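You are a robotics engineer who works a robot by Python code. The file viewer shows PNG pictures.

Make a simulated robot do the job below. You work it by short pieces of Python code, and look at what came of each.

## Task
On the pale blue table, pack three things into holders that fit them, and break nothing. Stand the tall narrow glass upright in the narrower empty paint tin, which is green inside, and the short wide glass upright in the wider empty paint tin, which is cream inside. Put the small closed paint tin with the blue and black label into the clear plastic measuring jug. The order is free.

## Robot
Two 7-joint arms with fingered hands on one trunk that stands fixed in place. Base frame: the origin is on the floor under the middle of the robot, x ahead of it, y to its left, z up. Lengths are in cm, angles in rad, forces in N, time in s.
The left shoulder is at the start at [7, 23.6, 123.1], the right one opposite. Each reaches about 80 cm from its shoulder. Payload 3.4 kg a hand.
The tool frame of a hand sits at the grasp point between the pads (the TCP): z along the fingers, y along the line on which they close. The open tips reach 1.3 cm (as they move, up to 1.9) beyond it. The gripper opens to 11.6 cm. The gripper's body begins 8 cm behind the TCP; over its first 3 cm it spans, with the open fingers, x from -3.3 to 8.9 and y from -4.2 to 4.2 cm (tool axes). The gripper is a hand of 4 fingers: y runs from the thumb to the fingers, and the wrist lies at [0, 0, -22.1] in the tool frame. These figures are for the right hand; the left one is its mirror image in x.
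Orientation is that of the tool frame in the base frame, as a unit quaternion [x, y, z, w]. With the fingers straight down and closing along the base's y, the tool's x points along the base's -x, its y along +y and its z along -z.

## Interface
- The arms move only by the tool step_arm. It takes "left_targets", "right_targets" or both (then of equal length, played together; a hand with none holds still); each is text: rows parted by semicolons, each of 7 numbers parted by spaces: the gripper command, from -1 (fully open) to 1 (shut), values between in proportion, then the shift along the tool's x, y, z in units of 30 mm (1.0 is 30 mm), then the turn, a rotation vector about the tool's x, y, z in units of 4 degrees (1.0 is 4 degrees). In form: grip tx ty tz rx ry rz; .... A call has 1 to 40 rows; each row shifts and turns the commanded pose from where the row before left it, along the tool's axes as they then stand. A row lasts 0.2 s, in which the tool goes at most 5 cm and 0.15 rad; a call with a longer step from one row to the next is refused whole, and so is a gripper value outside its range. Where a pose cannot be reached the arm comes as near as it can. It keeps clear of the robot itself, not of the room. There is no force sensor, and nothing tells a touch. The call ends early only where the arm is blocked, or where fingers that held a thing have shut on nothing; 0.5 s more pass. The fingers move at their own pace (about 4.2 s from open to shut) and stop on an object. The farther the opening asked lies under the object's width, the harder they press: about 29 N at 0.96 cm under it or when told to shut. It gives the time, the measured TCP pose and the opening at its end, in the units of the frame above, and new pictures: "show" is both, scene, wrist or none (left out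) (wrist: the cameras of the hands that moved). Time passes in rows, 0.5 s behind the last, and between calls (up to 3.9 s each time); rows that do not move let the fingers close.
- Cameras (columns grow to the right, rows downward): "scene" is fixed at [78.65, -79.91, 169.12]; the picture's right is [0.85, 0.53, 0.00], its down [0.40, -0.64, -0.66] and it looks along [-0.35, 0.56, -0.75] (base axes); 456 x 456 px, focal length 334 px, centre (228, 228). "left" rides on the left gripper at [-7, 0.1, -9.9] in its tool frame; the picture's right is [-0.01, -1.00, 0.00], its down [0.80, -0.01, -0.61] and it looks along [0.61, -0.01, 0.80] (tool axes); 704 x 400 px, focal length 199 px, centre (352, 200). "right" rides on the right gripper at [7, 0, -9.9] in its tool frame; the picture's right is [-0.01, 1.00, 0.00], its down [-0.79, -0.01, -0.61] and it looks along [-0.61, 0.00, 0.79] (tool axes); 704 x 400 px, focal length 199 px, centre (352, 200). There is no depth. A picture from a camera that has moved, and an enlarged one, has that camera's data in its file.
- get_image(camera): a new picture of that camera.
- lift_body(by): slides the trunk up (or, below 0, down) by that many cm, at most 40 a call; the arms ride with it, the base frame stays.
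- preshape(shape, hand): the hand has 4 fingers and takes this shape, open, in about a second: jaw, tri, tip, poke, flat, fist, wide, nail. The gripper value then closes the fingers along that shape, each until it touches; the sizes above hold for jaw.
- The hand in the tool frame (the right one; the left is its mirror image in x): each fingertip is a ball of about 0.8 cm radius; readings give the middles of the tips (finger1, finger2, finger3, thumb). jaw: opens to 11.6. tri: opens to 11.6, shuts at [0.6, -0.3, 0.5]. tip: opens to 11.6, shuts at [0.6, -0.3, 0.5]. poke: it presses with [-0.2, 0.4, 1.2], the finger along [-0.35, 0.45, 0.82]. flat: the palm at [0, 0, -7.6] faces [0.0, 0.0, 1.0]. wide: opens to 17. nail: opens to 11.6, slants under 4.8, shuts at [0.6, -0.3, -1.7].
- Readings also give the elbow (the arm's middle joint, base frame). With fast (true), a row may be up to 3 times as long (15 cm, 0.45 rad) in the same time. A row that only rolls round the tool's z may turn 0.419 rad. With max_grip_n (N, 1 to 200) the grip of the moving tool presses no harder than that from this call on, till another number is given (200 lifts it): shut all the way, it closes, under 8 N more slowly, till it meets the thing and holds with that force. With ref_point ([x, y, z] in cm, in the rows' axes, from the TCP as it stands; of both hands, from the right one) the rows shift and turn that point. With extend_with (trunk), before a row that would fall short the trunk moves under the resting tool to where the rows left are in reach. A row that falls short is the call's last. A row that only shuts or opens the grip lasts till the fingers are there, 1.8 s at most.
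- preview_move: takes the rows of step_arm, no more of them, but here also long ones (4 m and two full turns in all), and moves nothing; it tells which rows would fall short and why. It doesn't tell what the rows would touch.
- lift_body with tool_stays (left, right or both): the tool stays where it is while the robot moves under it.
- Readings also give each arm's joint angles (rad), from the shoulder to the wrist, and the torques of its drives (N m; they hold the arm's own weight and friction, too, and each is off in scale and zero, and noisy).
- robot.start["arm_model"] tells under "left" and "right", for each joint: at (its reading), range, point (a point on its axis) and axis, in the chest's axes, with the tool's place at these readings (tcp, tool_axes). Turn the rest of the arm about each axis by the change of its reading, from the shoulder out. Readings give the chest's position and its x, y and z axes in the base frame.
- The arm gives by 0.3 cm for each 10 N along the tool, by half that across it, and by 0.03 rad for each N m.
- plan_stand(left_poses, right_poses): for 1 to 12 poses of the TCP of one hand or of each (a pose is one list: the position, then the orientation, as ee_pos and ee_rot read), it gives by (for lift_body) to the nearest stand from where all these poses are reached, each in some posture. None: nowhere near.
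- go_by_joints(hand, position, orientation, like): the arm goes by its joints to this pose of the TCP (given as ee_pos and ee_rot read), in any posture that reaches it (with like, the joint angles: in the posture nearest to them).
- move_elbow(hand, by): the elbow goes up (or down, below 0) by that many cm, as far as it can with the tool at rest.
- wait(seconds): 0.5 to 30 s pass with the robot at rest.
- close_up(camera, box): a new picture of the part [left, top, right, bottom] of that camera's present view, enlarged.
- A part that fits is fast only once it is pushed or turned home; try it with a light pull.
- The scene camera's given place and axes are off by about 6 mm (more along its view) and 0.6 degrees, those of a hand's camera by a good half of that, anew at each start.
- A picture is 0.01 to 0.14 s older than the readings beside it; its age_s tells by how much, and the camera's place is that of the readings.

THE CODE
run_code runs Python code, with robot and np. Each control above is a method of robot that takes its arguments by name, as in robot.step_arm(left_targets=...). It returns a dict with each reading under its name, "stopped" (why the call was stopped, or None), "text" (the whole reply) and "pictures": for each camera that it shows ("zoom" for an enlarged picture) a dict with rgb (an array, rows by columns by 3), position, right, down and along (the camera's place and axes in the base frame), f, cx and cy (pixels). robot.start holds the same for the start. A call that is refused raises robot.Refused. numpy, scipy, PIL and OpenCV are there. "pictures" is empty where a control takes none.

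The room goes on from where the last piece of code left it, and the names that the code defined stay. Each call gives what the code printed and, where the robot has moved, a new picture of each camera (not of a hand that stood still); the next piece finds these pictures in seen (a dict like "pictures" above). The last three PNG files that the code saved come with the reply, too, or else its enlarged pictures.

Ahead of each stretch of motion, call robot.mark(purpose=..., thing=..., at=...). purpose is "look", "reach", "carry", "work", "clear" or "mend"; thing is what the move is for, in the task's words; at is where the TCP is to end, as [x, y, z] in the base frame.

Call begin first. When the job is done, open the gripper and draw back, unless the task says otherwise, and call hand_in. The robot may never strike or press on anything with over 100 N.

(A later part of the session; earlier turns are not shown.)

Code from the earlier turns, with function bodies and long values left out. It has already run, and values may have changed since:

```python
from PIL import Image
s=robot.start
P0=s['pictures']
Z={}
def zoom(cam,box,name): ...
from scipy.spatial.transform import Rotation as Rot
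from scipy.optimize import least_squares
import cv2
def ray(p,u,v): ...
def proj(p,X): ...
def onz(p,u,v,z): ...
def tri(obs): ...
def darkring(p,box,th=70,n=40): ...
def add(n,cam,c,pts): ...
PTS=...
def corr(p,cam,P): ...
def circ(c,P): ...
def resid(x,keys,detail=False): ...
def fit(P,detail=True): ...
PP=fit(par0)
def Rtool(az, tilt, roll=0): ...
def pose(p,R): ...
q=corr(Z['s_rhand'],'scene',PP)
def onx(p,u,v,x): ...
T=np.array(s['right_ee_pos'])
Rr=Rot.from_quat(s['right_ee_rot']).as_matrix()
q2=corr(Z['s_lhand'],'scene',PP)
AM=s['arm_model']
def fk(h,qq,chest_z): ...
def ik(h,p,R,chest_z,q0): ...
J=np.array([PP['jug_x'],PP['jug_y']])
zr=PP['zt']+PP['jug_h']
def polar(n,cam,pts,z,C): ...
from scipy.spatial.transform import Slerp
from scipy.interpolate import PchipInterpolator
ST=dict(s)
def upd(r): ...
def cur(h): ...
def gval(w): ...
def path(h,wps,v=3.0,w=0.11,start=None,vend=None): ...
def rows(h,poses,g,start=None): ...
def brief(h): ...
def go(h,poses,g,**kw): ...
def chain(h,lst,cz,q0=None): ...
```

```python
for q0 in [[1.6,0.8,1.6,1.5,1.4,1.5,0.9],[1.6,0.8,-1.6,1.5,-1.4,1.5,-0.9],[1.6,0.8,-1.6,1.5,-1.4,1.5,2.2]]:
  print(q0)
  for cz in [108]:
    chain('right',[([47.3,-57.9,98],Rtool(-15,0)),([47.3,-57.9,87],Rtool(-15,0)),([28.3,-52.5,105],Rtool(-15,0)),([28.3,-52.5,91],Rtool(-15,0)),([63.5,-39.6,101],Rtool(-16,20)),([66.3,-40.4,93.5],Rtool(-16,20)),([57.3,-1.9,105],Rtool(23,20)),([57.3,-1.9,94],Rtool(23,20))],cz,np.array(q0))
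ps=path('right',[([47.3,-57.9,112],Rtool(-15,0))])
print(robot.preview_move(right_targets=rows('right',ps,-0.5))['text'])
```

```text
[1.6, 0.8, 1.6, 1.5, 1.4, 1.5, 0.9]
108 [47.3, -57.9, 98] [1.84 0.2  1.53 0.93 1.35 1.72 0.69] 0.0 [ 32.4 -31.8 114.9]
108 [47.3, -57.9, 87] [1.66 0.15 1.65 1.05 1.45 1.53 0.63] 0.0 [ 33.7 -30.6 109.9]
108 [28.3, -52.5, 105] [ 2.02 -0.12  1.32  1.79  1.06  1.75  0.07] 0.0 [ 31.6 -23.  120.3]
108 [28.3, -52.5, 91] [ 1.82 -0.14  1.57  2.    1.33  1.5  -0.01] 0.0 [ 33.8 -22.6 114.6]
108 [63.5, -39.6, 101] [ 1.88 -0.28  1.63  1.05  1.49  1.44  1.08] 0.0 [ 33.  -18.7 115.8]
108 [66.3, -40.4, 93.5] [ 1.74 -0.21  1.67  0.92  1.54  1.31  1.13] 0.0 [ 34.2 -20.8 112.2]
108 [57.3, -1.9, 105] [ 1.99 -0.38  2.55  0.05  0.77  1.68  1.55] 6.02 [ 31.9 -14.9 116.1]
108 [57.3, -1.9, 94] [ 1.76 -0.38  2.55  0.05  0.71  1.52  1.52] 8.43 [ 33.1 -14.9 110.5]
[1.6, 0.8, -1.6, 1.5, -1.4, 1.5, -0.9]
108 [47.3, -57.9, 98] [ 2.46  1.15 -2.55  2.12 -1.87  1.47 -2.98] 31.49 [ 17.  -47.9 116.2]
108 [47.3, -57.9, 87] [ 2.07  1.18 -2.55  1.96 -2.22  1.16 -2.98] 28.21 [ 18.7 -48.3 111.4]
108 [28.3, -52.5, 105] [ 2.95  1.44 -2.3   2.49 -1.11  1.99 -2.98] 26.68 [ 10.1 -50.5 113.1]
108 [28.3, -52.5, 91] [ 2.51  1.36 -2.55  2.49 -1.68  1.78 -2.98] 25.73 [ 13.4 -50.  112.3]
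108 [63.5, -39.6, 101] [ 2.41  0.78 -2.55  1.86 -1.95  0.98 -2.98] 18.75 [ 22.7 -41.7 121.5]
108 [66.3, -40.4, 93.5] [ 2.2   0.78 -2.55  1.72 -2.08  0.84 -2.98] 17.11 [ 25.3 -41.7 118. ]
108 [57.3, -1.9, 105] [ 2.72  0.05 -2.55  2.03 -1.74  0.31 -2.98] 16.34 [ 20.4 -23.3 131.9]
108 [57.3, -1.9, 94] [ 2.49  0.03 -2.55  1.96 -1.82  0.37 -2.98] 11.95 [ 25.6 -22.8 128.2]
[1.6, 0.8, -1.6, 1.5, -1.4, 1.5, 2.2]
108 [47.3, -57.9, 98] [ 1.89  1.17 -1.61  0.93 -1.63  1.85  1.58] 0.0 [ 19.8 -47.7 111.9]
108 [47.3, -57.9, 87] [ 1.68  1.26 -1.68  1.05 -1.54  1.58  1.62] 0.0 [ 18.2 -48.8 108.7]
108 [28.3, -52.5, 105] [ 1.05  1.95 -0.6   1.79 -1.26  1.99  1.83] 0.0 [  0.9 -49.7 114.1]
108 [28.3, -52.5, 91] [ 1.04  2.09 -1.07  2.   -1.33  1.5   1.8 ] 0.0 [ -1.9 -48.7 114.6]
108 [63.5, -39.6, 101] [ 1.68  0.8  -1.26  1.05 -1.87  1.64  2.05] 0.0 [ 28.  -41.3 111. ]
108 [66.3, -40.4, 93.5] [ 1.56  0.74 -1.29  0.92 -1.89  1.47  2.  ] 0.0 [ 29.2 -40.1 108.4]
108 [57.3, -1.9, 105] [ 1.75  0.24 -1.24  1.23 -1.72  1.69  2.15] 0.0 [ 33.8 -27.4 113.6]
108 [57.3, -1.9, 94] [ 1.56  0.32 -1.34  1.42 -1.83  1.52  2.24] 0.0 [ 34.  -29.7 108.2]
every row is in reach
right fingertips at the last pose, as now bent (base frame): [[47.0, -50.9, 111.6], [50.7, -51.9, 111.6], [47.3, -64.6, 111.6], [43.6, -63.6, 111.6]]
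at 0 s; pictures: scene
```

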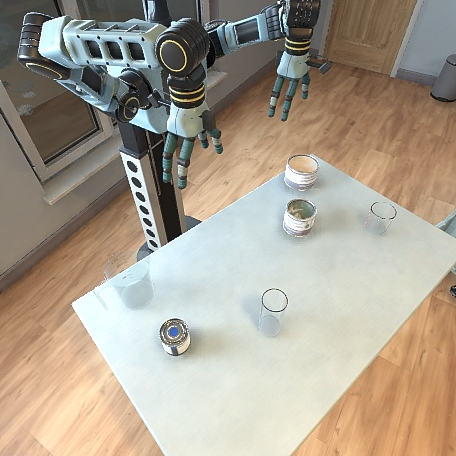

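```python
SM=np.array([PP['small_x'],PP['small_y']])
robot.mark(purpose='reach',thing='small closed paint tin',at=[47.3,-57.9,87.2])
r=upd(robot.lift_body(by=-15)); brief('right'); brief('left')
ps=path('right',[([46.5,-55,101],Rtool(-13,0)),([*SM,92.5],Rtool(-15,0))])
pv=robot.preview_move(right_targets=rows('right',ps,gval(8.6))); print(pv['text'])
if 'every row is in reach' in pv['text']:
    r=go('right',ps,gval(8.6))
```

```text
t 2.4 stopped None right [ 42.98 -37.25 111.16] z [ 0.     0.002 -1.   ] y [0.    1.    0.002] w 11.56 
 tips [[1.88, 6.67, 0.5], [-1.91, 6.58, 0.47], [-1.76, -6.51, 0.49], [1.93, -6.61, 0.48]] 
 q [-0.154, 2.419, 0.309, 1.515, -0.737, 1.663, 1.766] tau [8.61, 5.58, 5.5, -3.91, -0.08, 0.06, 0.06] elbow [12.74, -41.2, 128.47] chest [0.17, -0.2, 107.92]
t 2.4 stopped None left [ 47.41  -0.24 108.  ] z [-0.     0.002 -1.   ] y [-0.002  1.     0.002] w 11.58 
 tips [[-1.97, 6.6, 0.51], [1.87, 6.57, 0.48], [1.88, -6.54, 0.47], [-1.84, -6.55, 0.45]] 
 q [1.951, 0.11, -1.372, 1.136, -1.311, 1.937, -0.457] tau [8.27, 0.61, 4.11, 0.1, -0.09, -0.16, 0.13] elbow [32.13, 24.05, 118.61] chest [0.17, -0.2, 107.92]
every row is in reach
right fingertips at the last pose, as now bent (base frame): [[47.2, -50.9, 92.0], [50.9, -51.9, 92.0], [47.4, -64.7, 92.1], [43.8, -63.7, 92.1]]
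t 5.8 stopped None right [ 47.27 -57.83  92.44] z [-0.003 -0.006 -1.   ] y [ 0.258  0.966 -0.006] w 8.44 
 tips [[1.96, 5.08, 0.38], [-1.91, 5.1, 0.48], [-2.0, -5.04, 0.41], [1.9, -5.14, 0.49]] 
 q [-0.679, 2.173, 0.215, 1.037, -0.89, 1.381, 1.504] tau [12.06, 7.84, 5.27, -3.44, -0.12, 0.25, 0.06] elbow [19.45, -45.69, 119.0] chest [0.2, -0.25, 107.96]
at 6 s; pictures: scene, right, left
```

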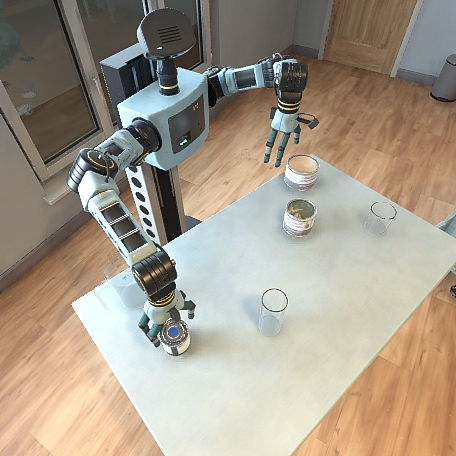

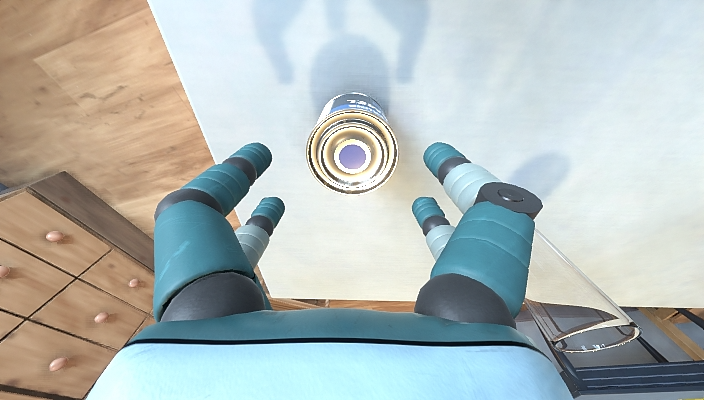

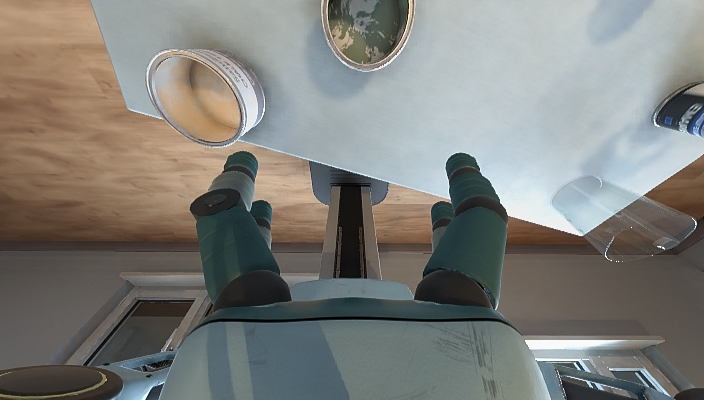

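```python
def overlay(n,cam,cs,P=None,name=None):
    P=P or PP; q=corr(Z[n],cam,P); im=Z[n]['rgb'].copy()
    for c in cs:
        C,r=circ(c,P); t=np.linspace(0,2*np.pi,72,endpoint=False)
        for u,v in proj(q,C+r*np.stack([np.cos(t),np.sin(t),0*t],1)):
            if abs(u)<5000 and abs(v)<5000: cv2.circle(im,(int(u),int(v)),1,(255,0,0),-1)
    Image.fromarray(im).save((name or n)+'.png')
def zoom(cam,box,name):
    p=robot.close_up(camera=cam,box=box)['pictures']['zoom']; Z[name]=p
    Image.fromarray(p['rgb']).save(name+'.png'); return p
Z['r1']=seen['right']; Z['l1']=seen['left']
zoom('right',[292,85,412,200],'r1_small'); overlay('r1_small','right',['small_top','small_bot'])
zoom('left',[135,38,275,158],'l1_cream'); overlay('l1_cream','left',['cream_top','cream_in','cream_bot'])
zoom('left',[540,168,704,268],'l1_jug'); overlay('l1_jug','left',['jug_top','jug_bot'])
```

```text
at 6 s; pictures: r1_small.png, l1_cream.png, l1_jug.png
```

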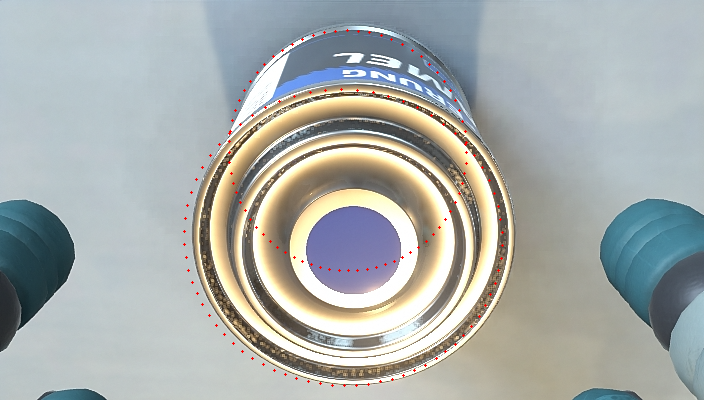

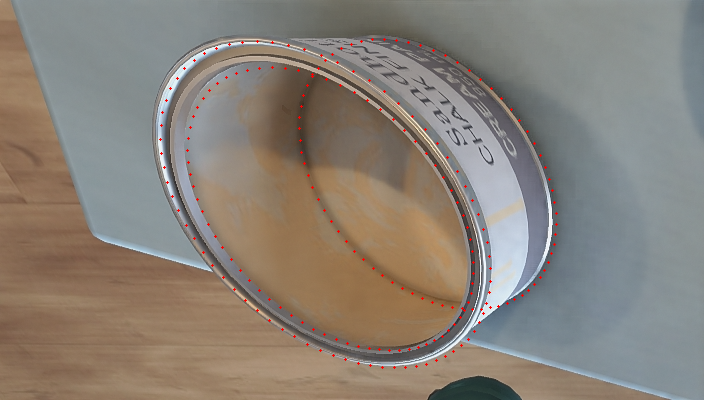

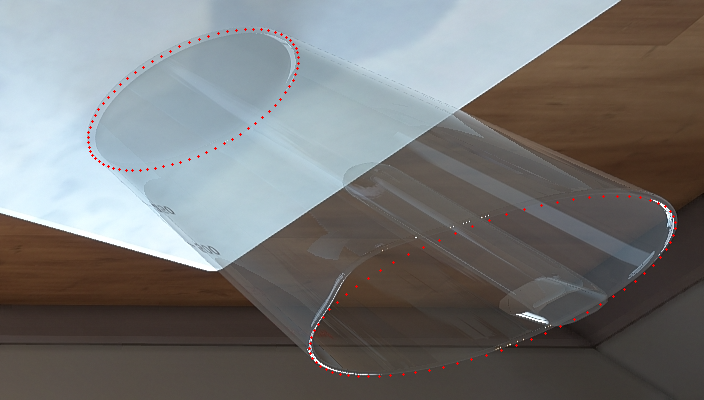

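```python
zoom('left',[305,0,435,80],'l1_green')
zoom('right',[515,220,665,362],'r1_tall')
zoom('scene',[130,275,210,355],'s1_hand')
```

```text
at 6 s; pictures: l1_green.png, r1_tall.png, s1_hand.png
```

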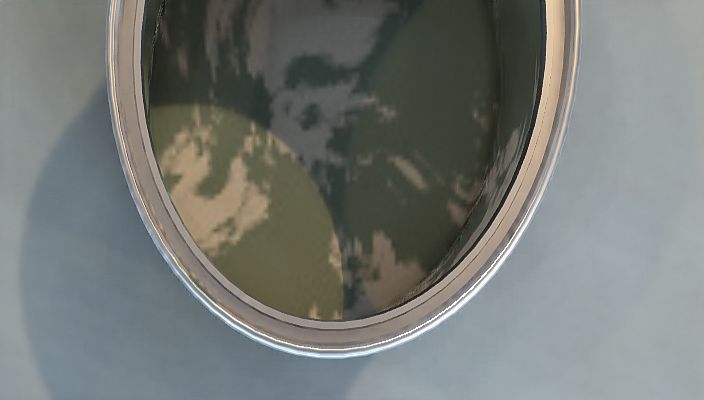

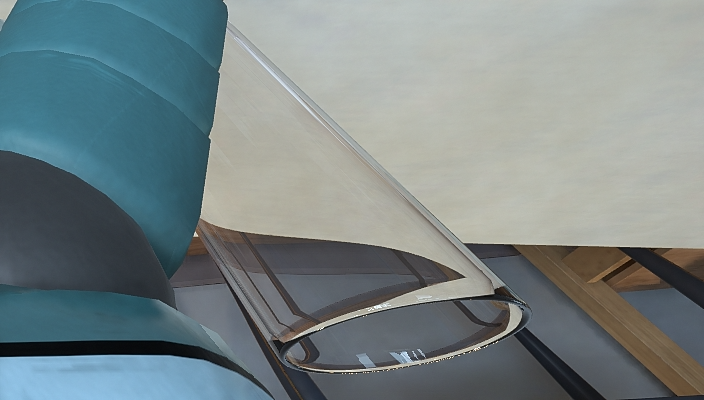

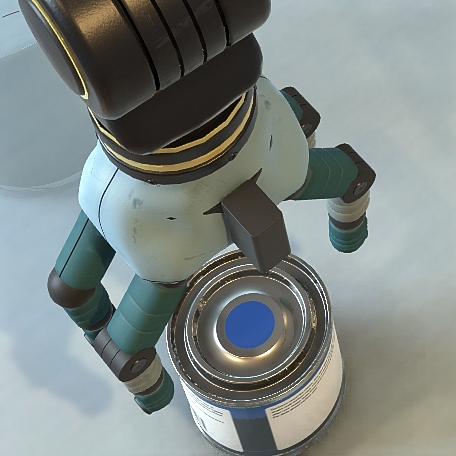

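```python
add('r1_small','right:1','small_top',[(192,243),(355,84),(515,240),(355,384)])
add('r1_small','right:1','small_bot',[(355,23)])
add('l1_cream','left:1','cream_top',[(151,135),(235,36),(484,270),(395,365)])
add('l1_cream','left:1','cream_bot',[(552,215),(375,36)])
add('l1_jug','left:1','jug_top',[(307,350),(365,376),(678,222),(620,193)])
add('l1_jug','left:1','jug_bot',[(86,140),(252,28)])
add('l1_green','left:1','green_top',[(105,40),(333,359),(581,15),(160,258),(513,250)])
add('l1_green','left:1','green_in',[(142,60),(330,321),(545,25)])
add('r1_tall','right:1','tall_top',[(282,352),(527,313),(340,372),(480,297)])
PTS[0][1].append(('r1_small','right:1',353.5,248.5))
PTS[1][1].append(('l1_cream','left:1',94,237)); PTS[2][1].append(('l1_jug','left:1',215,272))
TIPS=[]
def tipw(h,st,t): return np.array(st[h+'_ee_pos'])+Rot.from_quat(st[h+'_ee_rot']).apply(t)
def addtip(n,cam,h,st,t,pts): TIPS.append((n,cam,tipw(h,st,t),pts))
addtip('r1_small','right','right',ST,[1.9,-5.08,.47],[(75,243),(25,199)])
addtip('r1_small','right','right',ST,[1.9,5.08,.47],[(600,243),(650,198)])
addtip('r1_small','right','right',ST,[-1.9,-5.08,.47],[(80,389)])
addtip('r1_small','right','right',ST,[-1.9,5.08,.47],[(600,389)])
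addtip('r1','right','right',ST,[-1.9,-5.08,.47],[(284.5,208)])
addtip('r1','right','right',ST,[-1.9,5.08,.47],[(412,208)])
addtip('l1','left','left',ST,[-1.9,6.58,.49],[(257.5,164),(244,151)])
addtip('l1','left','left',ST,[-1.9,-6.58,.49],[(445,165),(458,152.5)])
addtip('l1','left','left',ST,[1.9,6.58,.49],[(272,210),(261,200)])
addtip('l1','left','left',ST,[1.9,-6.58,.49],[(430.5,211),(441,201)])
def corr(p,cam,P):
    R=np.stack([p['right'],p['down'],p['along']],1); b=cam.split(':')[0]
    e=np.array([P[f'{b}{i}']+(P.get(f'{cam}_{i}',0) if ':' in cam else 0) for i in range(6)])
    R2=R@Rot.from_rotvec(np.radians(e[3:])).as_matrix()
    q=dict(p); q['position']=np.array(p['position'])+R@e[:3]; q['right'],q['down'],q['along']=R2.T
    return q
resid0=resid
def resid(x,keys,detail=False):
    P=dict(zip(keys,x)); out=list(resid0(x,keys,detail))
    for n,cam,C,pts in TIPS:
        q=corr(Z[n],cam,P)
        for u,v in pts:
            o,d=ray(q,u,v); e=np.linalg.norm(np.cross(C-o,d))-P['rtip']; out.append(e/0.06)
            if detail: print('tip',n,round(e,2),end='; ')
    for k in keys:
        if ':' in k: out.append(P[k]/(0.05 if int(k[-1])<3 else 0.1))
    return np.array(out)
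def newview(*cams):
    for c in cams:
        for i in range(6): PP[f'{c}_{i}']=0.
PP['rtip']=0.8; newview('left:1','right:1')
PP=fit(PP)
```

```text
s_tall tall_top [ 0.2 -0.8 -1.  -0.2  0.2 -0.1  0.1  0.6]
r_tall tall_top [ 0.4  0.3  0.   0.4  0.7  0.4 -0.2 -0. ]
s_short short_top [ 0.1 -0.2 -0.1  0.2  0.1 -0.2 -0.   0.2]
s_tall tall_bot [ 0.4 -0.5  0.2 -1.3]
r_tall tall_bot [0.3 0.4 0.7]
s_short short_bot [ 0.   0.2 -0.3 -0. ]
s_jug small_top [0.9 0.8 1.4 1.8]
r_small small_top [ 0.8  0.8  2.5 -0.2]
l_small small_top [-0.5 -0.1 -1.  -0.1]
s_jug small_bot [-0.9 -0.6]
r_small small_bot [-0.8  1.9]
l_small small_bot [-0.3 -1.4 -1.8]
s_tins cream_top [ 0.8 -1.3  1.4 -0.8]
l_cream cream_top [-0.3 -1.  -0.   0.6]
r_tins cream_top [0.5 0.2 0.6 0.6]
l_cream cream_in [-1.7  0.9 -0.   0.5]
s_tins cream_bot [-0.2 -0.4]
l_cream cream_bot [1.2]
r_tins cream_bot [-0.  -0.3 -3.2]
s_tins green_top [-0.6  0.  -1.  -0.7]
l_green green_top [-0.4 -0.3 -0.9]
r_tins green_top [-1.4  0.1]
l_green green_in [-0.1  0.5 -0.2]
s_tins green_bot [0.1 1.3]
s_jug2 jug_top [-0.3  2.2 -0.4 -0.6 -5.4  1.6 -0.4 -5.5]
l_jug jug_top [-1.4 -1.2 -0.4 -0.1 -0.1 -0.7]
r_jug jug_top [-0.6  2.7 -0.7  1.7 -1.1]
s_jug2 jug_bot [ 0.2 -0.7  1.6 -1. ]
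l_jug jug_bot [-0.  -1.1  2.1]
r_jug jug_bot [-0.8  0.7 -0.2]
r1_small small_top [ 0.5 -2.1 -0.   0.3]
r1_small small_bot [1.]
l1_cream cream_top [ 0.5  0.8 -0.6 -0.5]
l1_cream cream_bot [-0.1 -0.8]
l1_jug jug_top [1.5 0.  1.7 0.5]
l1_jug jug_bot [ 0.9 -0.6]
l1_green green_top [ 0.4 -0.  -0.4  2.6 -0.1]
l1_green green_in [-0.7 -1.   1.8]
r1_tall tall_top [-0.1 -0.4  0.9  0.2]
dot s_jug [0.1 0.4]
dot r_small [ 0.7 -0.3]
dot l_small [-0.6  1.3]
dot r1_small [-0.4  1.3]
c1 s_tins [ 1.1 -0.4]
c1 l_cream [ 1.1 -0.2]
c1 r_tins [1.2 0.5]
c1 l1_cream [ 0.2 -0.3]
c2 s_corner [ 0.7 -1.3]
c2 l_jug [2.5 0.3]
c2 l1_jug [0.  1.3]
tip r1_small 0.04; tip r1_small 0.02; tip r1_small -0.01; tip r1_small -0.01; tip r1_small 0.02; tip r1_small -0.01; tip r1 -0.06; tip r1 -0.03; tip l1 0.0; tip l1 -0.04; tip l1 0.02; tip l1 -0.0; tip l1 0.02; tip l1 0.01; tip l1 -0.02; tip l1 0.04; zt=80.89±0.17, tall_x=66.52±0.07, tall_y=-40.32±0.06, tall_h=14.73±0.08, tall_rt=3.10±0.02, tall_rb=3.03±0.04, short_x=81.04±0.11, short_y=11.07±0.30, short_h=8.94±0.23, short_rt=3.88±0.04, short_rb=3.66±0.17, small_x=47.58±0.07, small_y=-57.65±0.06, small_h=6.85±0.07, small_rt=3.67±0.02, cream_x=48.54±0.10, cream_y=20.54±0.11, cream_h=8.32±0.09, cream_rt=6.07±0.03, cream_ri=5.32±0.04, green_x=57.68±0.08, green_y=-2.02±0.05, green_h=8.34±0.12, green_rt=5.10±0.02, green_ri=4.35±0.02, jug_x=28.63±0.07, jug_y=-52.23±0.07, jug_h=14.39±0.07, jug_rt=5.91±0.02, jug_rb=5.03±0.04, dot_x=47.54±0.07, dot_y=-57.65±0.06, dot_z=87.61±0.17, c1_x=45.88±0.16, c1_y=39.34±0.19, c2_x=14.02±0.16, c2_y=-64.54±0.15, scene0=-0.32±0.22, scene1=0.16±0.20, scene2=-0.05±0.16, scene3=-0.15±0.10, scene4=-0.13±0.12, scene5=0.31±0.11, left0=0.27±0.04, left1=0.02±0.07, left2=-0.80±0.13, left3=0.07±0.11, left4=0.01±0.08, left5=0.02±0.09, right0=0.30±0.04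, right1=0.24±0.07, right2=0.12±0.12, right3=0.15±0.08, right4=-0.01±0.07, right5=-0.34±0.09, rtip=0.75±0.05, left:1_0=0.06±0.04, left:1_1=0.02±0.04, left:1_2=0.08±0.04, left:1_3=-0.09±0.07, left:1_4=0.10±0.05, left:1_5=0.02±0.05, right:1_0=-0.00±0.04, right:1_1=0.02±0.04, right:1_2=0.01±0.05, right:1_3=-0.04±0.09, right:1_4=0.00±0.09, right:1_5=-0.05±0.08
at 6 s; pictures: none, as the robot has not moved
```

```python
SM=np.array([47.56,-57.65]); Rs=Rtool(-15,0)
robot.mark(purpose='reach',thing='small closed paint tin',at=[*SM,87.4])
ps=path('right',[([*SM,89.5],Rs),([*SM,87.4],Rs)],v=1.6)
n=len(ps); ps+= [ps[-1]]*3
r=go('right',ps,[gval(8.0)]*(n+1)+[1,1],max_grip_n=18)
zoom('right',[240,110,460,290],'r2_small')
zoom('scene',[135,288,211,364],'s2_hand')
```

```text
t 11.0 stopped None right [ 47.72 -57.68  87.44] z [ 0.002  0.002 -1.   ] y [0.264 0.965 0.002] w 0.0 
 tips [[1.96, 0.8, 0.49], [-1.93, 0.64, 0.47], [-1.95, -0.62, 0.46], [1.94, -0.37, 0.43]] 
 q [-0.782, 2.154, 0.222, 1.063, -0.873, 1.264, 1.518] tau [12.0, 7.54, 5.16, -3.87, 0.01, 0.13, 0.03] elbow [19.85, -45.98, 117.23] chest [0.22, -0.25, 107.96]
at 11 s; pictures: scene, right, r2_small.png, s2_hand.png
```

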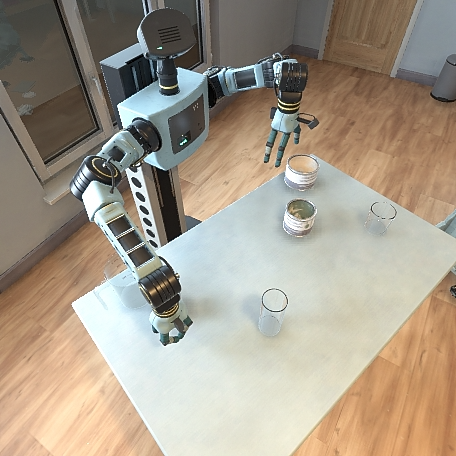

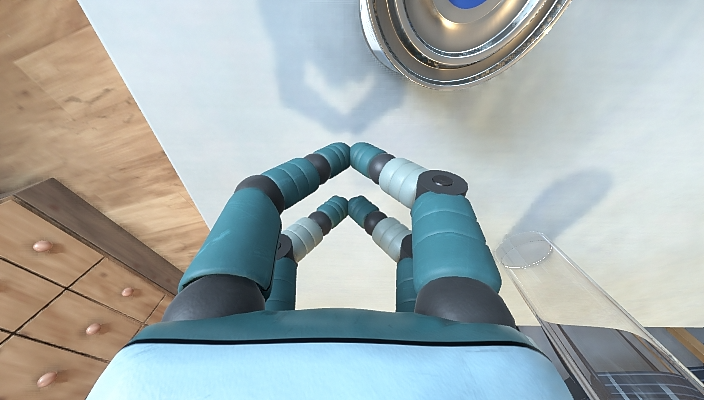

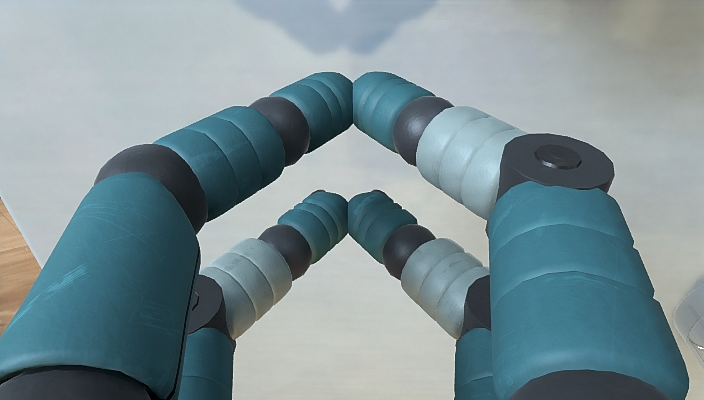

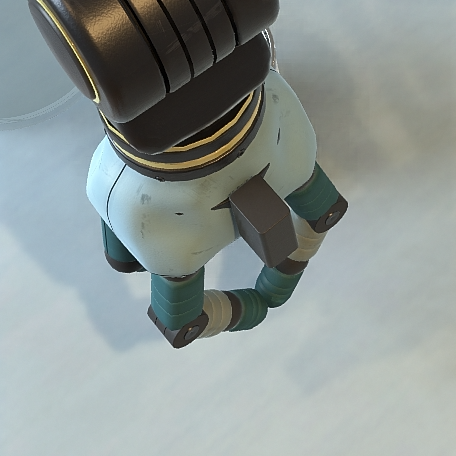

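```python
print(r['text'])
Z['r2']=seen['right']
zoom('right',[345,0,595,142],'r2_small')
im=robot.get_image(camera='left')['pictures']['left']; Z['l2']=im; Image.fromarray(im['rgb']).save('l2.png')
zoom('left',[584,75,704,165],'l2_small')
```

```text
time_s: 11.0
left_ee_pos: [47.5, -0.3, 107.99]
left_ee_rot: [0.0, 1.0, 0.001, 0.0]
left_width: 11.58
left_shape: jaw
left_fingertips: [[-1.97, 6.6, 0.51], [1.87, 6.57, 0.48], [1.88, -6.54, 0.47], [-1.84, -6.55, 0.45]]
left_joint angles: [1.95, 0.113, -1.372, 1.143, -1.312, 1.936, -0.456]
left_joint torques: [8.61, 0.32, 4.43, 0.12, 0.0, -0.06, 0.04]
left_elbow: [32.23, 23.74, 118.83]
right_ee_pos: [47.72, -57.68, 87.44]
right_ee_rot: [0.133, 0.991, 0.001, 0.001]
right_width: 0.0
right_shape: jaw
right_fingertips: [[1.96, 0.8, 0.49], [-1.93, 0.64, 0.47], [-1.95, -0.62, 0.46], [1.94, -0.37, 0.43]]
right_joint angles: [-0.782, 2.154, 0.222, 1.063, -0.873, 1.264, 1.518]
right_joint torques: [12.0, 7.54, 5.16, -3.87, 0.01, 0.13, 0.03]
right_elbow: [19.85, -45.98, 117.23]
right joints allow a turn about the tool's z of: [1.571, -4.538]
trunk travel left (down, up): [-58.8, 35.2]
chest position: [0.22, -0.25, 107.96]
chest axes: [[1.0, 0.0, -0.0029], [0.0, 1.0, 0.0018], [0.0029, -0.0018, 1.0]]
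at 11 s; pictures: r2_small.png, l2.png, l2_small.png
```

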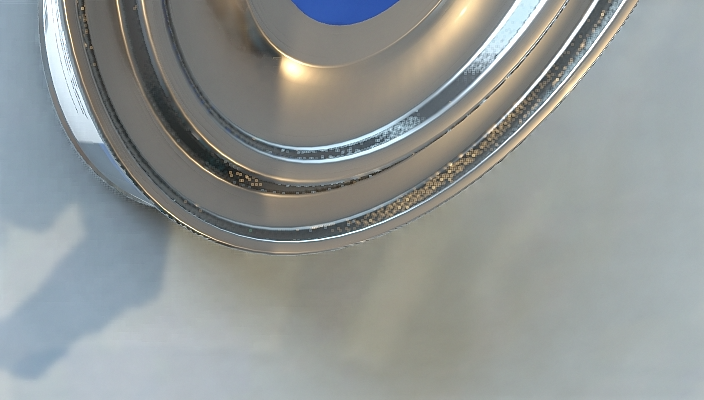

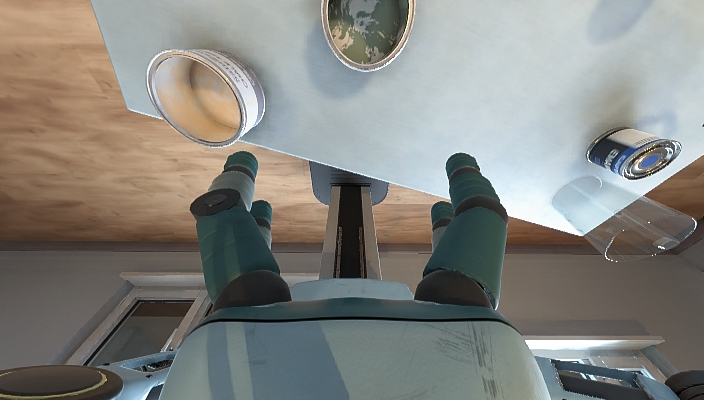

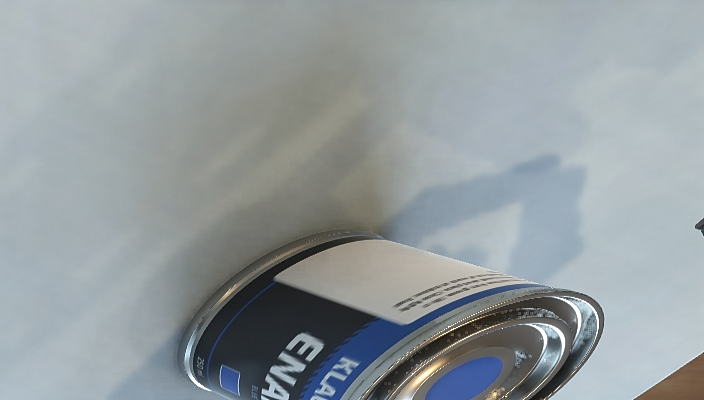

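```python
add('r2_small','right:2','small#2_top',[(290,254),(638,5),(60,10),(160,210),(500,160),(100,130)])
add('r2_small','right:2','small#2_bot',[(39,20),(75,150),(130,198)])
add('l2_small','left:2','small#2_top',[(604,322),(550,287)])
add('l2_small','left:2','small#2_bot',[(177,358),(350,230),(250,262)])
newview('right:2','left:2'); PP['small#2_x']=42; PP['small#2_y']=-52
PP=fit(PP,False)
overlay('r2_small','right:2',['small#2_top','small#2_bot'])
overlay('l2_small','left:2',['small#2_top','small#2_bot'])
zoom('left',[540,118,704,268],'l2_jug'); overlay('l2_jug','left:2',['jug_top','jug_bot','small#2_top'])
```

```text
zt=80.67±0.16, tall_x=66.54±0.07, tall_y=-40.35±0.06, tall_h=14.83±0.07, tall_rt=3.10±0.02, tall_rb=3.02±0.04, short_x=81.09±0.11, short_y=11.17±0.29, short_h=8.97±0.23, short_rt=3.89±0.04, short_rb=3.67±0.17, small_x=47.57±0.07, small_y=-57.72±0.06, small_h=6.95±0.06, small_rt=3.69±0.02, cream_x=48.53±0.10, cream_y=20.63±0.10, cream_h=8.37±0.09, cream_rt=6.09±0.03, cream_ri=5.33±0.04, green_x=57.70±0.08, green_y=-2.01±0.05, green_h=8.43±0.11, green_rt=5.11±0.02, green_ri=4.36±0.02, jug_x=28.59±0.06, jug_y=-52.29±0.07, jug_h=14.47±0.07, jug_rt=5.92±0.02, jug_rb=5.01±0.04, dot_x=47.53±0.07, dot_y=-57.71±0.06, dot_z=87.49±0.16, c1_x=45.87±0.16, c1_y=39.52±0.18, c2_x=13.93±0.16, c2_y=-64.64±0.15, scene0=-0.35±0.21, scene1=0.18±0.20, scene2=-0.12±0.16, scene3=-0.20±0.10, scene4=-0.12±0.12, scene5=0.30±0.11, left0=0.27±0.04, left1=0.02±0.07, left2=-0.77±0.13, left3=0.11±0.11, left4=-0.03±0.07, left5=0.01±0.09, right0=0.30±0.04, right1=0.24±0.07, right2=0.16±0.13, right3=0.22±0.07, right4=-0.04±0.07, right5=-0.35±0.09, rtip=0.77±0.05, left:1_0=0.05±0.04, left:1_1=0.00±0.04, left:1_2=0.10±0.04, left:1_3=-0.08±0.07, left:1_4=0.10±0.05, left:1_5=0.02±0.05, right:1_0=-0.04±0.05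, right:1_1=0.00±0.04, right:1_2=0.01±0.04, right:1_3=-0.01±0.09, right:1_4=-0.05±0.09, right:1_5=-0.06±0.08, right:2_0=0.03±0.05, right:2_1=0.02±0.05, right:2_2=-0.01±0.05, right:2_3=0.02±0.09, right:2_4=0.01±0.10, right:2_5=0.02±0.10, left:2_0=0.02±0.05, left:2_1=0.02±0.05, left:2_2=0.00±0.05, left:2_3=-0.04±0.09, left:2_4=0.05±0.07, left:2_5=0.10±0.09, small#2_x=40.20±0.07, small#2_y=-50.97±0.07
at 11 s; pictures: r2_small.png, l2_small.png, l2_jug.png
```

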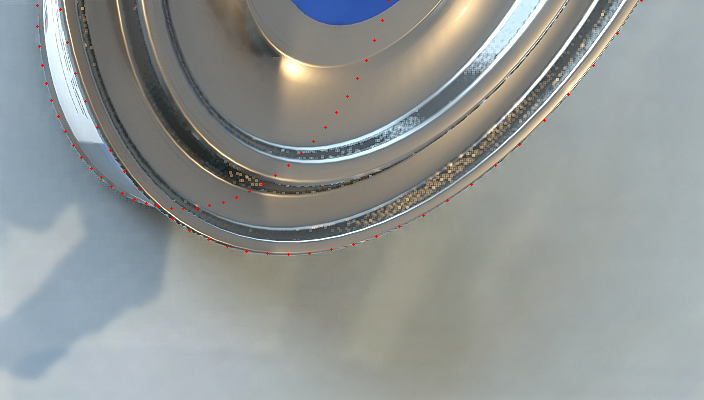

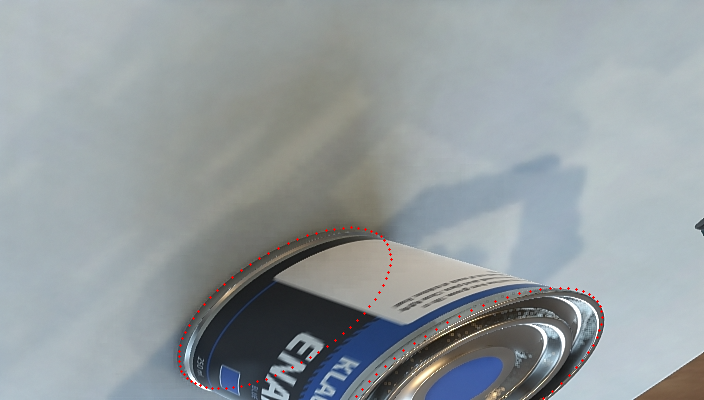

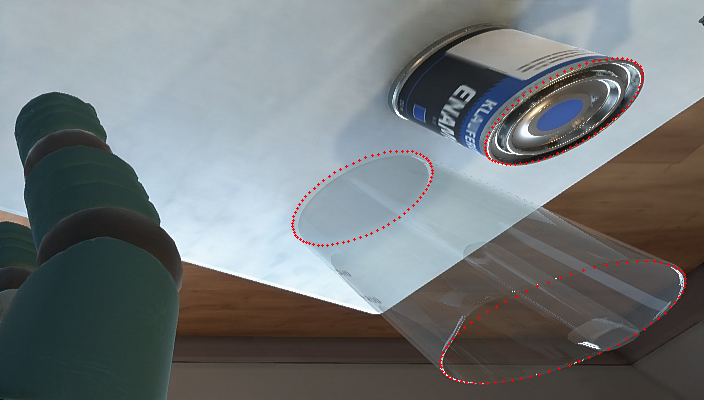

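```python
q2=corr(Z['s_lhand'],'scene',PP); TL=np.array(s['left_ee_pos'])
def ony(p,u,v,y):
    o,d=ray(p,u,v); return o+d*(y-o[1])/d[1]
print('optical centre px',proj(q2,P0['left']['position']))
for yy in [-1.2,-1.7,-2.2]:
    print(yy,[(ony(q2,u,v,TL[1]+yy)-TL).round(1) for u,v in [(389,168),(364,135),(378,125),(403,153)]])
print([(ony(q2,u,v,TL[1]+1.7)-TL).round(1) for u,v in [(443,119),(422,88)]])
print([(ony(q2,u,v,TL[1]-.5)-TL).round(1) for u,v in [(296,113),(364,130)]])
# finger shape from the hand camera
for nm,st,uvs in [('r1',dict(p=[47.27,-57.83,92.44]),[(510,201),(180,208),(454,168),(240,170)])]:
    q=corr(Z[nm],'right',PP); R=Rtool(-15,0)
    for u,v in uvs:
        o,d=ray(q,u,v); o=R.T@(o-st['p']); d=R.T@d; print((u,v),(o+d*(1.9-o[0])/d[0]).round(2))
```

```text
optical centre px [[380.34128174 154.92029774]]
-1.2 [array([ 7.8, -1.2, 10. ]), array([ 6.4, -1.2, 11.1]), array([ 6.9, -1.2, 11.6]), array([ 8.2, -1.2, 10.7])]
-1.7 [array([ 7.9, -1.7, 10.2]), array([ 6.6, -1.7, 11.3]), array([ 7.1, -1.7, 11.8]), array([ 8.3, -1.7, 11. ])]
-2.2 [array([ 8.1, -2.2, 10.5]), array([ 6.7, -2.2, 11.5]), array([ 7.2, -2.2, 12. ]), array([ 8.5, -2.2, 11.2])]
[array([ 8.7,  1.7, 11.1]), array([ 7.6,  1.7, 12.2])]
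[array([ 3.1, -0.5, 11. ]), array([ 6.2, -0.5, 10.9])]
(510, 201) [ 1.9   6.52 -3.69]
(180, 208) [ 1.9  -6.22 -4.18]
(454, 168) [ 1.9   5.42 -0.95]
(240, 170) [ 1.9  -5.31 -1.18]
at 11 s; pictures: none, as the robot has not moved
```

```python
SM=np.array([PP['small#2_x'],PP['small#2_y']])
robot.mark(purpose='mend',thing='small closed paint tin',at=[*SM,87.0])
ps=path('right',[([46.5,-56.6,91],Rs),([42,-52.6,92.2],Rs),([*SM,90.5],Rs)],v=1.0)
print(len(ps))
r=go('right',ps,gval(8.2))
zoom('right',[262,100,442,225],'r3_small'); overlay('r3_small','right',['small#2_top','small#2_bot'])
```

```text
16
t 14.6 stopped None right [ 40.09 -50.88  90.59] z [ 0.004  0.001 -1.   ] y [0.258 0.966 0.003] w 8.16 
 tips [[1.81, 4.89, 0.52], [-1.8, 4.92, 0.46], [-1.86, -4.94, 0.46], [1.9, -4.96, 0.44]] 
 q [-0.016, 2.004, -0.195, 1.681, -1.152, 1.326, 1.848] tau [6.73, 9.83, 7.95, -2.69, 0.05, 0.21, 0.04] elbow [9.8, -48.54, 118.94] chest [0.16, -0.25, 107.97]
at 15 s; pictures: scene, right, r3_small.png
```

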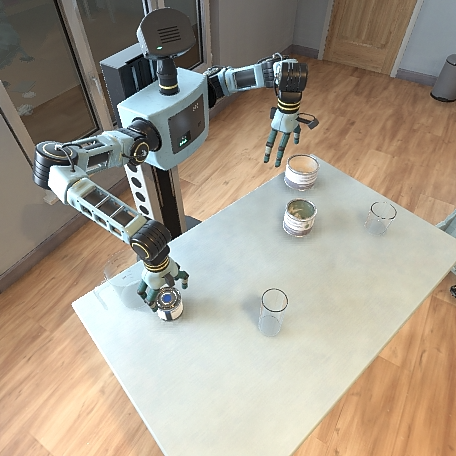

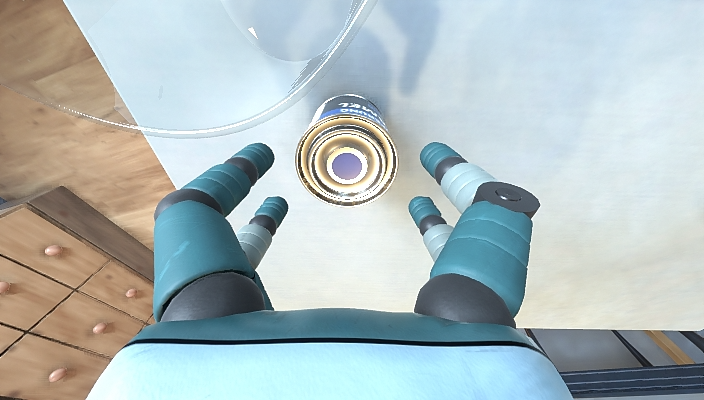

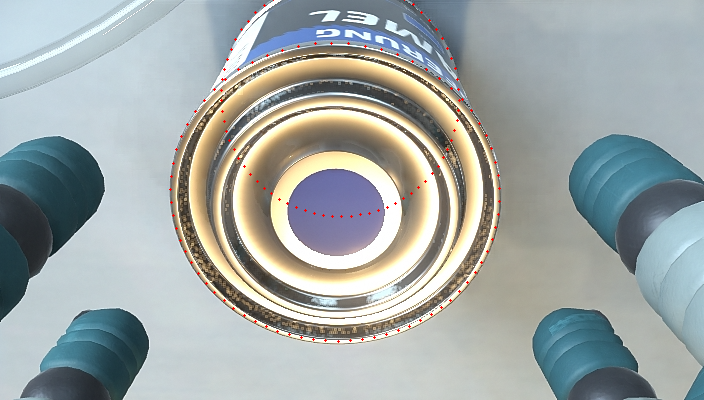

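```python
Z['r3']=seen['right']
add('r3_small','right:3','small#2_top',[(170,198),(501,198),(335,344),(335,45)])
addtip('r3_small','right','right',ST,[1.9,-4.92,.47],[(105,178),(58,136)])
addtip('r3_small','right','right',ST,[1.9,4.92,.47],[(569,178),(617,134)])
addtip('r3_small','right','right',ST,[-1.9,-4.92,.47],[(149,340),(112,308)])
addtip('r3_small','right','right',ST,[-1.9,4.92,.47],[(532,340),(570,307)])
newview('right:3'); PP=fit(PP,False)
zoom('right',[40,0,390,199],'r3_jug'); overlay('r3_jug','right:3',['jug_top','jug_bot'])
```

```text
zt=80.75±0.14, tall_x=66.53±0.06, tall_y=-40.39±0.06, tall_h=14.82±0.07, tall_rt=3.10±0.02, tall_rb=3.02±0.04, short_x=81.09±0.11, short_y=11.11±0.29, short_h=8.96±0.23, short_rt=3.89±0.04, short_rb=3.67±0.17, small_x=47.55±0.06, small_y=-57.74±0.06, small_h=6.95±0.06, small_rt=3.69±0.01, cream_x=48.55±0.10, cream_y=20.58±0.10, cream_h=8.36±0.09, cream_rt=6.08±0.03, cream_ri=5.33±0.04, green_x=57.70±0.07, green_y=-2.04±0.05, green_h=8.41±0.11, green_rt=5.11±0.02, green_ri=4.36±0.02, jug_x=28.57±0.06, jug_y=-52.30±0.06, jug_h=14.46±0.06, jug_rt=5.92±0.02, jug_rb=5.01±0.04, dot_x=47.51±0.06, dot_y=-57.73±0.06, dot_z=87.56±0.14, c1_x=45.89±0.15, c1_y=39.43±0.17, c2_x=13.91±0.15, c2_y=-64.65±0.14, scene0=-0.38±0.21, scene1=0.15±0.19, scene2=-0.16±0.15, scene3=-0.19±0.10, scene4=-0.12±0.12, scene5=0.33±0.11, left0=0.27±0.04, left1=0.02±0.06, left2=-0.79±0.12, left3=0.10±0.10, left4=-0.00±0.07, left5=0.05±0.08, right0=0.28±0.03, right1=0.26±0.06, right2=0.10±0.11, right3=0.21±0.07, right4=-0.06±0.07, right5=-0.33±0.08, rtip=0.76±0.05, left:1_0=0.06±0.04, left:1_1=0.01±0.04, left:1_2=0.09±0.04, left:1_3=-0.08±0.07, left:1_4=0.10±0.05, left:1_5=0.02±0.05, right:1_0=-0.04±0.05, right:1_1=0.01±0.04, right:1_2=0.01±0.04, right:1_3=-0.01±0.09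, right:1_4=-0.05±0.09, right:1_5=-0.06±0.08, right:2_0=0.03±0.04, right:2_1=0.04±0.04, right:2_2=-0.01±0.04, right:2_3=0.02±0.09, right:2_4=0.01±0.10, right:2_5=0.02±0.10, left:2_0=0.02±0.05, left:2_1=0.02±0.05, left:2_2=-0.00±0.05, left:2_3=-0.04±0.09, left:2_4=0.05±0.06, left:2_5=0.11±0.09, small#2_x=40.19±0.05, small#2_y=-50.99±0.05, right:3_0=-0.00±0.04, right:3_1=-0.03±0.04, right:3_2=0.02±0.04, right:3_3=0.03±0.10, right:3_4=0.00±0.10, right:3_5=0.00±0.10
at 15 s; pictures: r3_jug.png
```

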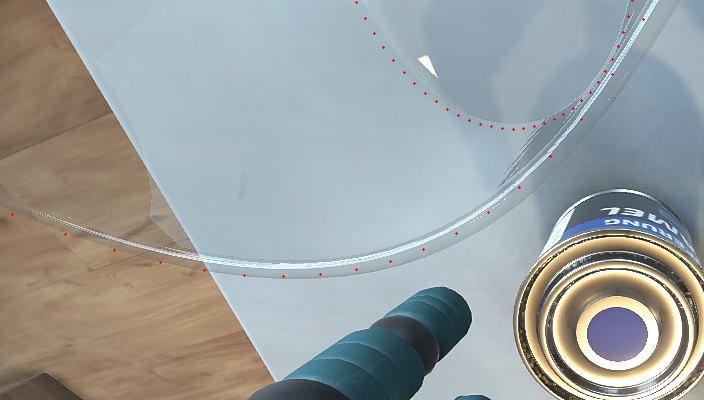

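```python
SM=np.array([PP['small#2_x'],PP['small#2_y']])
robot.mark(purpose='reach',thing='small closed paint tin',at=[*SM,87.0])
ps=path('right',[([*SM,87.0],Rs)],v=1.6)
n=len(ps); ps+= [ps[-1]]*2
r=go('right',ps,[gval(7.7)]*(n+1)+[gval(5.95)],max_grip_n=200)
zoom('right',[250,120,450,260],'r4_small'); overlay('r4_small','right',['small#2_top'])
zoom('scene',[130,268,206,344],'s4_hand')
```

```text
t 17.4 stopped None right [ 40.16 -51.05  86.99] z [-0.008  0.001 -1.   ] y [ 0.258  0.966 -0.001] w 6.08 
 tips [[1.97, 3.94, 0.47], [-1.92, 3.87, 0.57], [-1.94, -3.87, 0.5], [1.93, -3.79, 0.4]] 
 q [-0.103, 1.963, -0.183, 1.679, -1.196, 1.262, 1.862] tau [8.64, 10.69, 8.3, -2.26, 0.16, 0.18, 0.0] elbow [10.86, -49.42, 117.91] chest [0.26, -0.22, 107.96]
at 17 s; pictures: scene, right, r4_small.png, s4_hand.png
```

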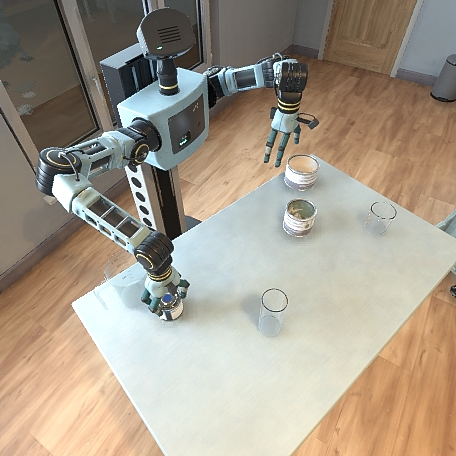

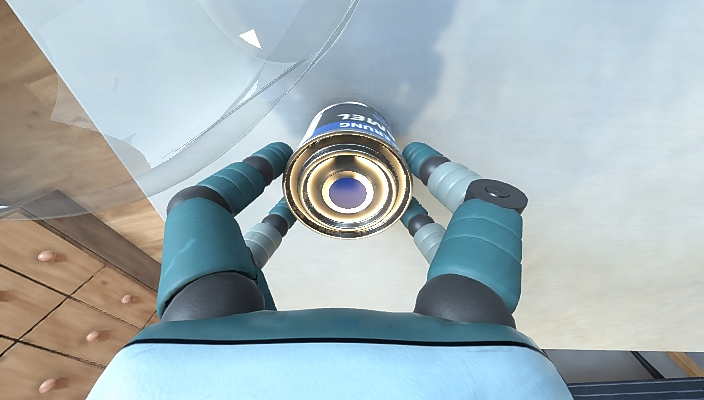

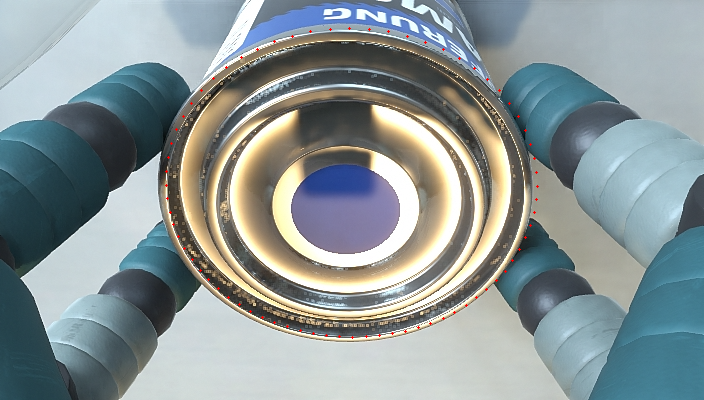

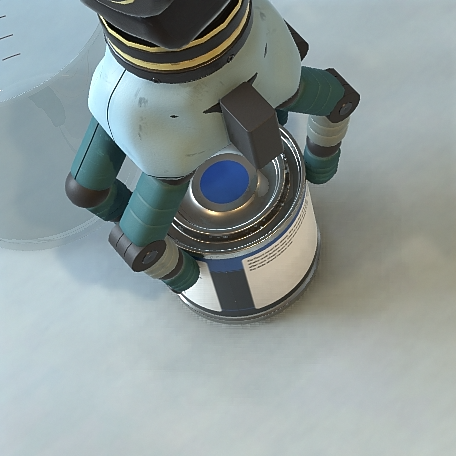

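```python
JG=np.array([PP['jug_x'],PP['jug_y']]); G=gval(5.95)
robot.mark(purpose='carry',thing='small closed paint tin',at=[*JG,93.5])
ps=path('right',[([*SM,90.5],Rs)],v=1.5)
r=go('right',ps,G)
zoom('right',[250,120,450,260],'r5_small')
zoom('left',[560,118,704,218],'l5_small')
```

```text
t 19.0 stopped None right [ 40.2  -50.97  90.54] z [ 0.004 -0.002 -1.   ] y [ 0.256  0.967 -0.001] w 6.11 
 tips [[1.97, 3.94, 0.47], [-1.92, 3.87, 0.57], [-1.94, -3.87, 0.5], [1.93, -3.79, 0.4]] 
 q [-0.021, 2.005, -0.194, 1.681, -1.154, 1.321, 1.85] tau [8.06, 10.6, 9.37, -3.18, 0.08, 0.2, -0.07] elbow [9.98, -48.83, 118.82] chest [0.28, -0.24, 107.96]
at 19 s; pictures: scene, right, r5_small.png, l5_small.png
```

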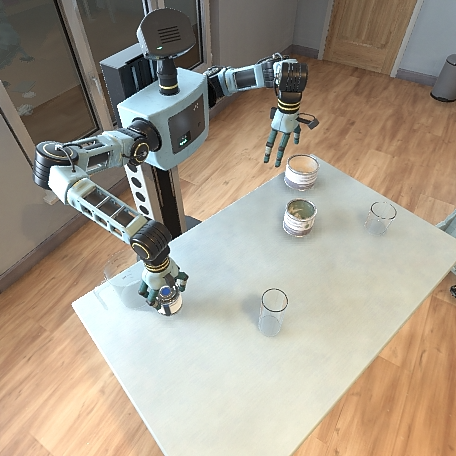

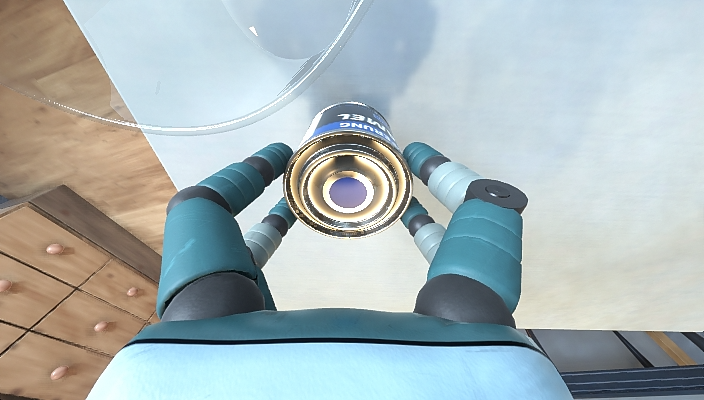

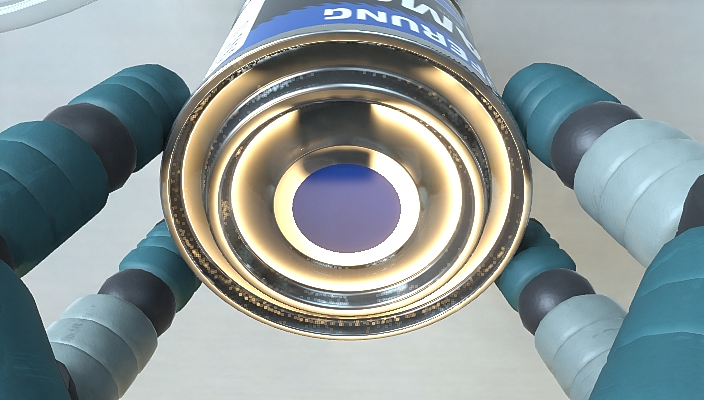

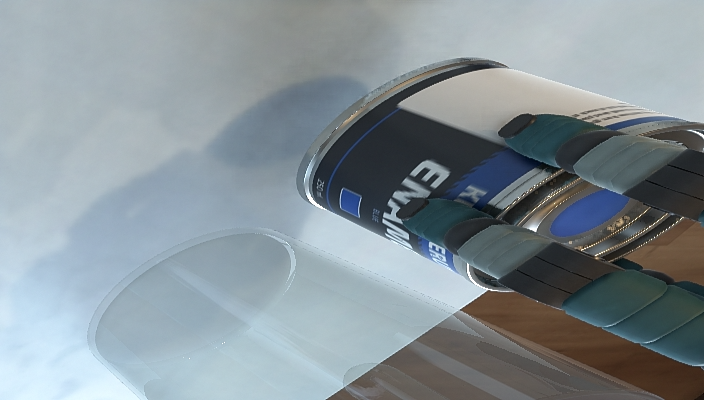

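```python
Z['r5']=seen['right']
def intool(h,nm,cam,uvs,x,st=None):
    p,R=st or cur(h); q=corr(Z[nm],cam,PP)
    for u,v in uvs:
        o,d=ray(q,u,v); o=R.T@(o-p); d=R.T@d; print((u,v),(o+d*(x-o[0])/d[0]).round(2))
intool('right','r5_small','right',[(598,148),(88,150)],1.92)
intool('right','r5_small','right',[(556,306),(138,306)],-1.92)
intool('right','r5','right',[(198,212),(496,206)],1.92)
ps=path('right',[([SM[0],SM[1],100.5],Rs,3),([38.6,-51.2,103.4],Rs,2.5),([34.3,-51.6,104.2],Rs,2.5),([29.8,-52.15,103.6],Rs,2.2),([*JG,101.5],Rs,1.5),([*JG,95.9],Rs,1.5)])
pv=robot.preview_move(right_targets=rows('right',ps,G)); print(len(ps),pv['text'])
if 'every row is in reach' in pv['text']:
    r=go('right',ps,G)
    zoom('right',[222,85,482,285],'r6_jug'); overlay('r6_jug','right',['jug_top'])
    zoom('scene',[85,225,175,315],'s6_jug')
    zoom('left',[560,168,704,278],'l6_jug')
```

```text
(598, 148) [ 1.92  4.43 -1.29]
(88, 150) [ 1.92 -4.31 -1.28]
(556, 306) [-1.92  4.51 -1.22]
(138, 306) [-1.92 -4.4  -1.19]
(198, 212) [ 1.92 -5.4  -4.26]
(496, 206) [ 1.92  5.81 -3.96]
16 every row is in reach
right fingertips at the last pose, as now bent (base frame): [[27.8, -48.0, 95.3], [31.4, -49.0, 95.3], [29.4, -56.5, 95.3], [25.8, -55.4, 95.4]]
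t 22.7 stopped None right [ 28.57 -52.07  95.78] z [ 0.001  0.006 -1.   ] y [0.267 0.964 0.006] w 6.09 
 tips [[1.97, 3.94, 0.47], [-1.92, 3.87, 0.57], [-1.94, -3.87, 0.5], [1.88, -3.82, 0.57]] 
 q [0.719, 2.234, -0.784, 1.962, -1.1, 1.435, 1.737] tau [1.89, 7.61, 8.73, -3.02, 0.01, 0.08, 0.06] elbow [-1.69, -46.13, 120.79] chest [0.21, -0.25, 107.95]
at 23 s; pictures: scene, right, r6_jug.png, s6_jug.png, l6_jug.png
```

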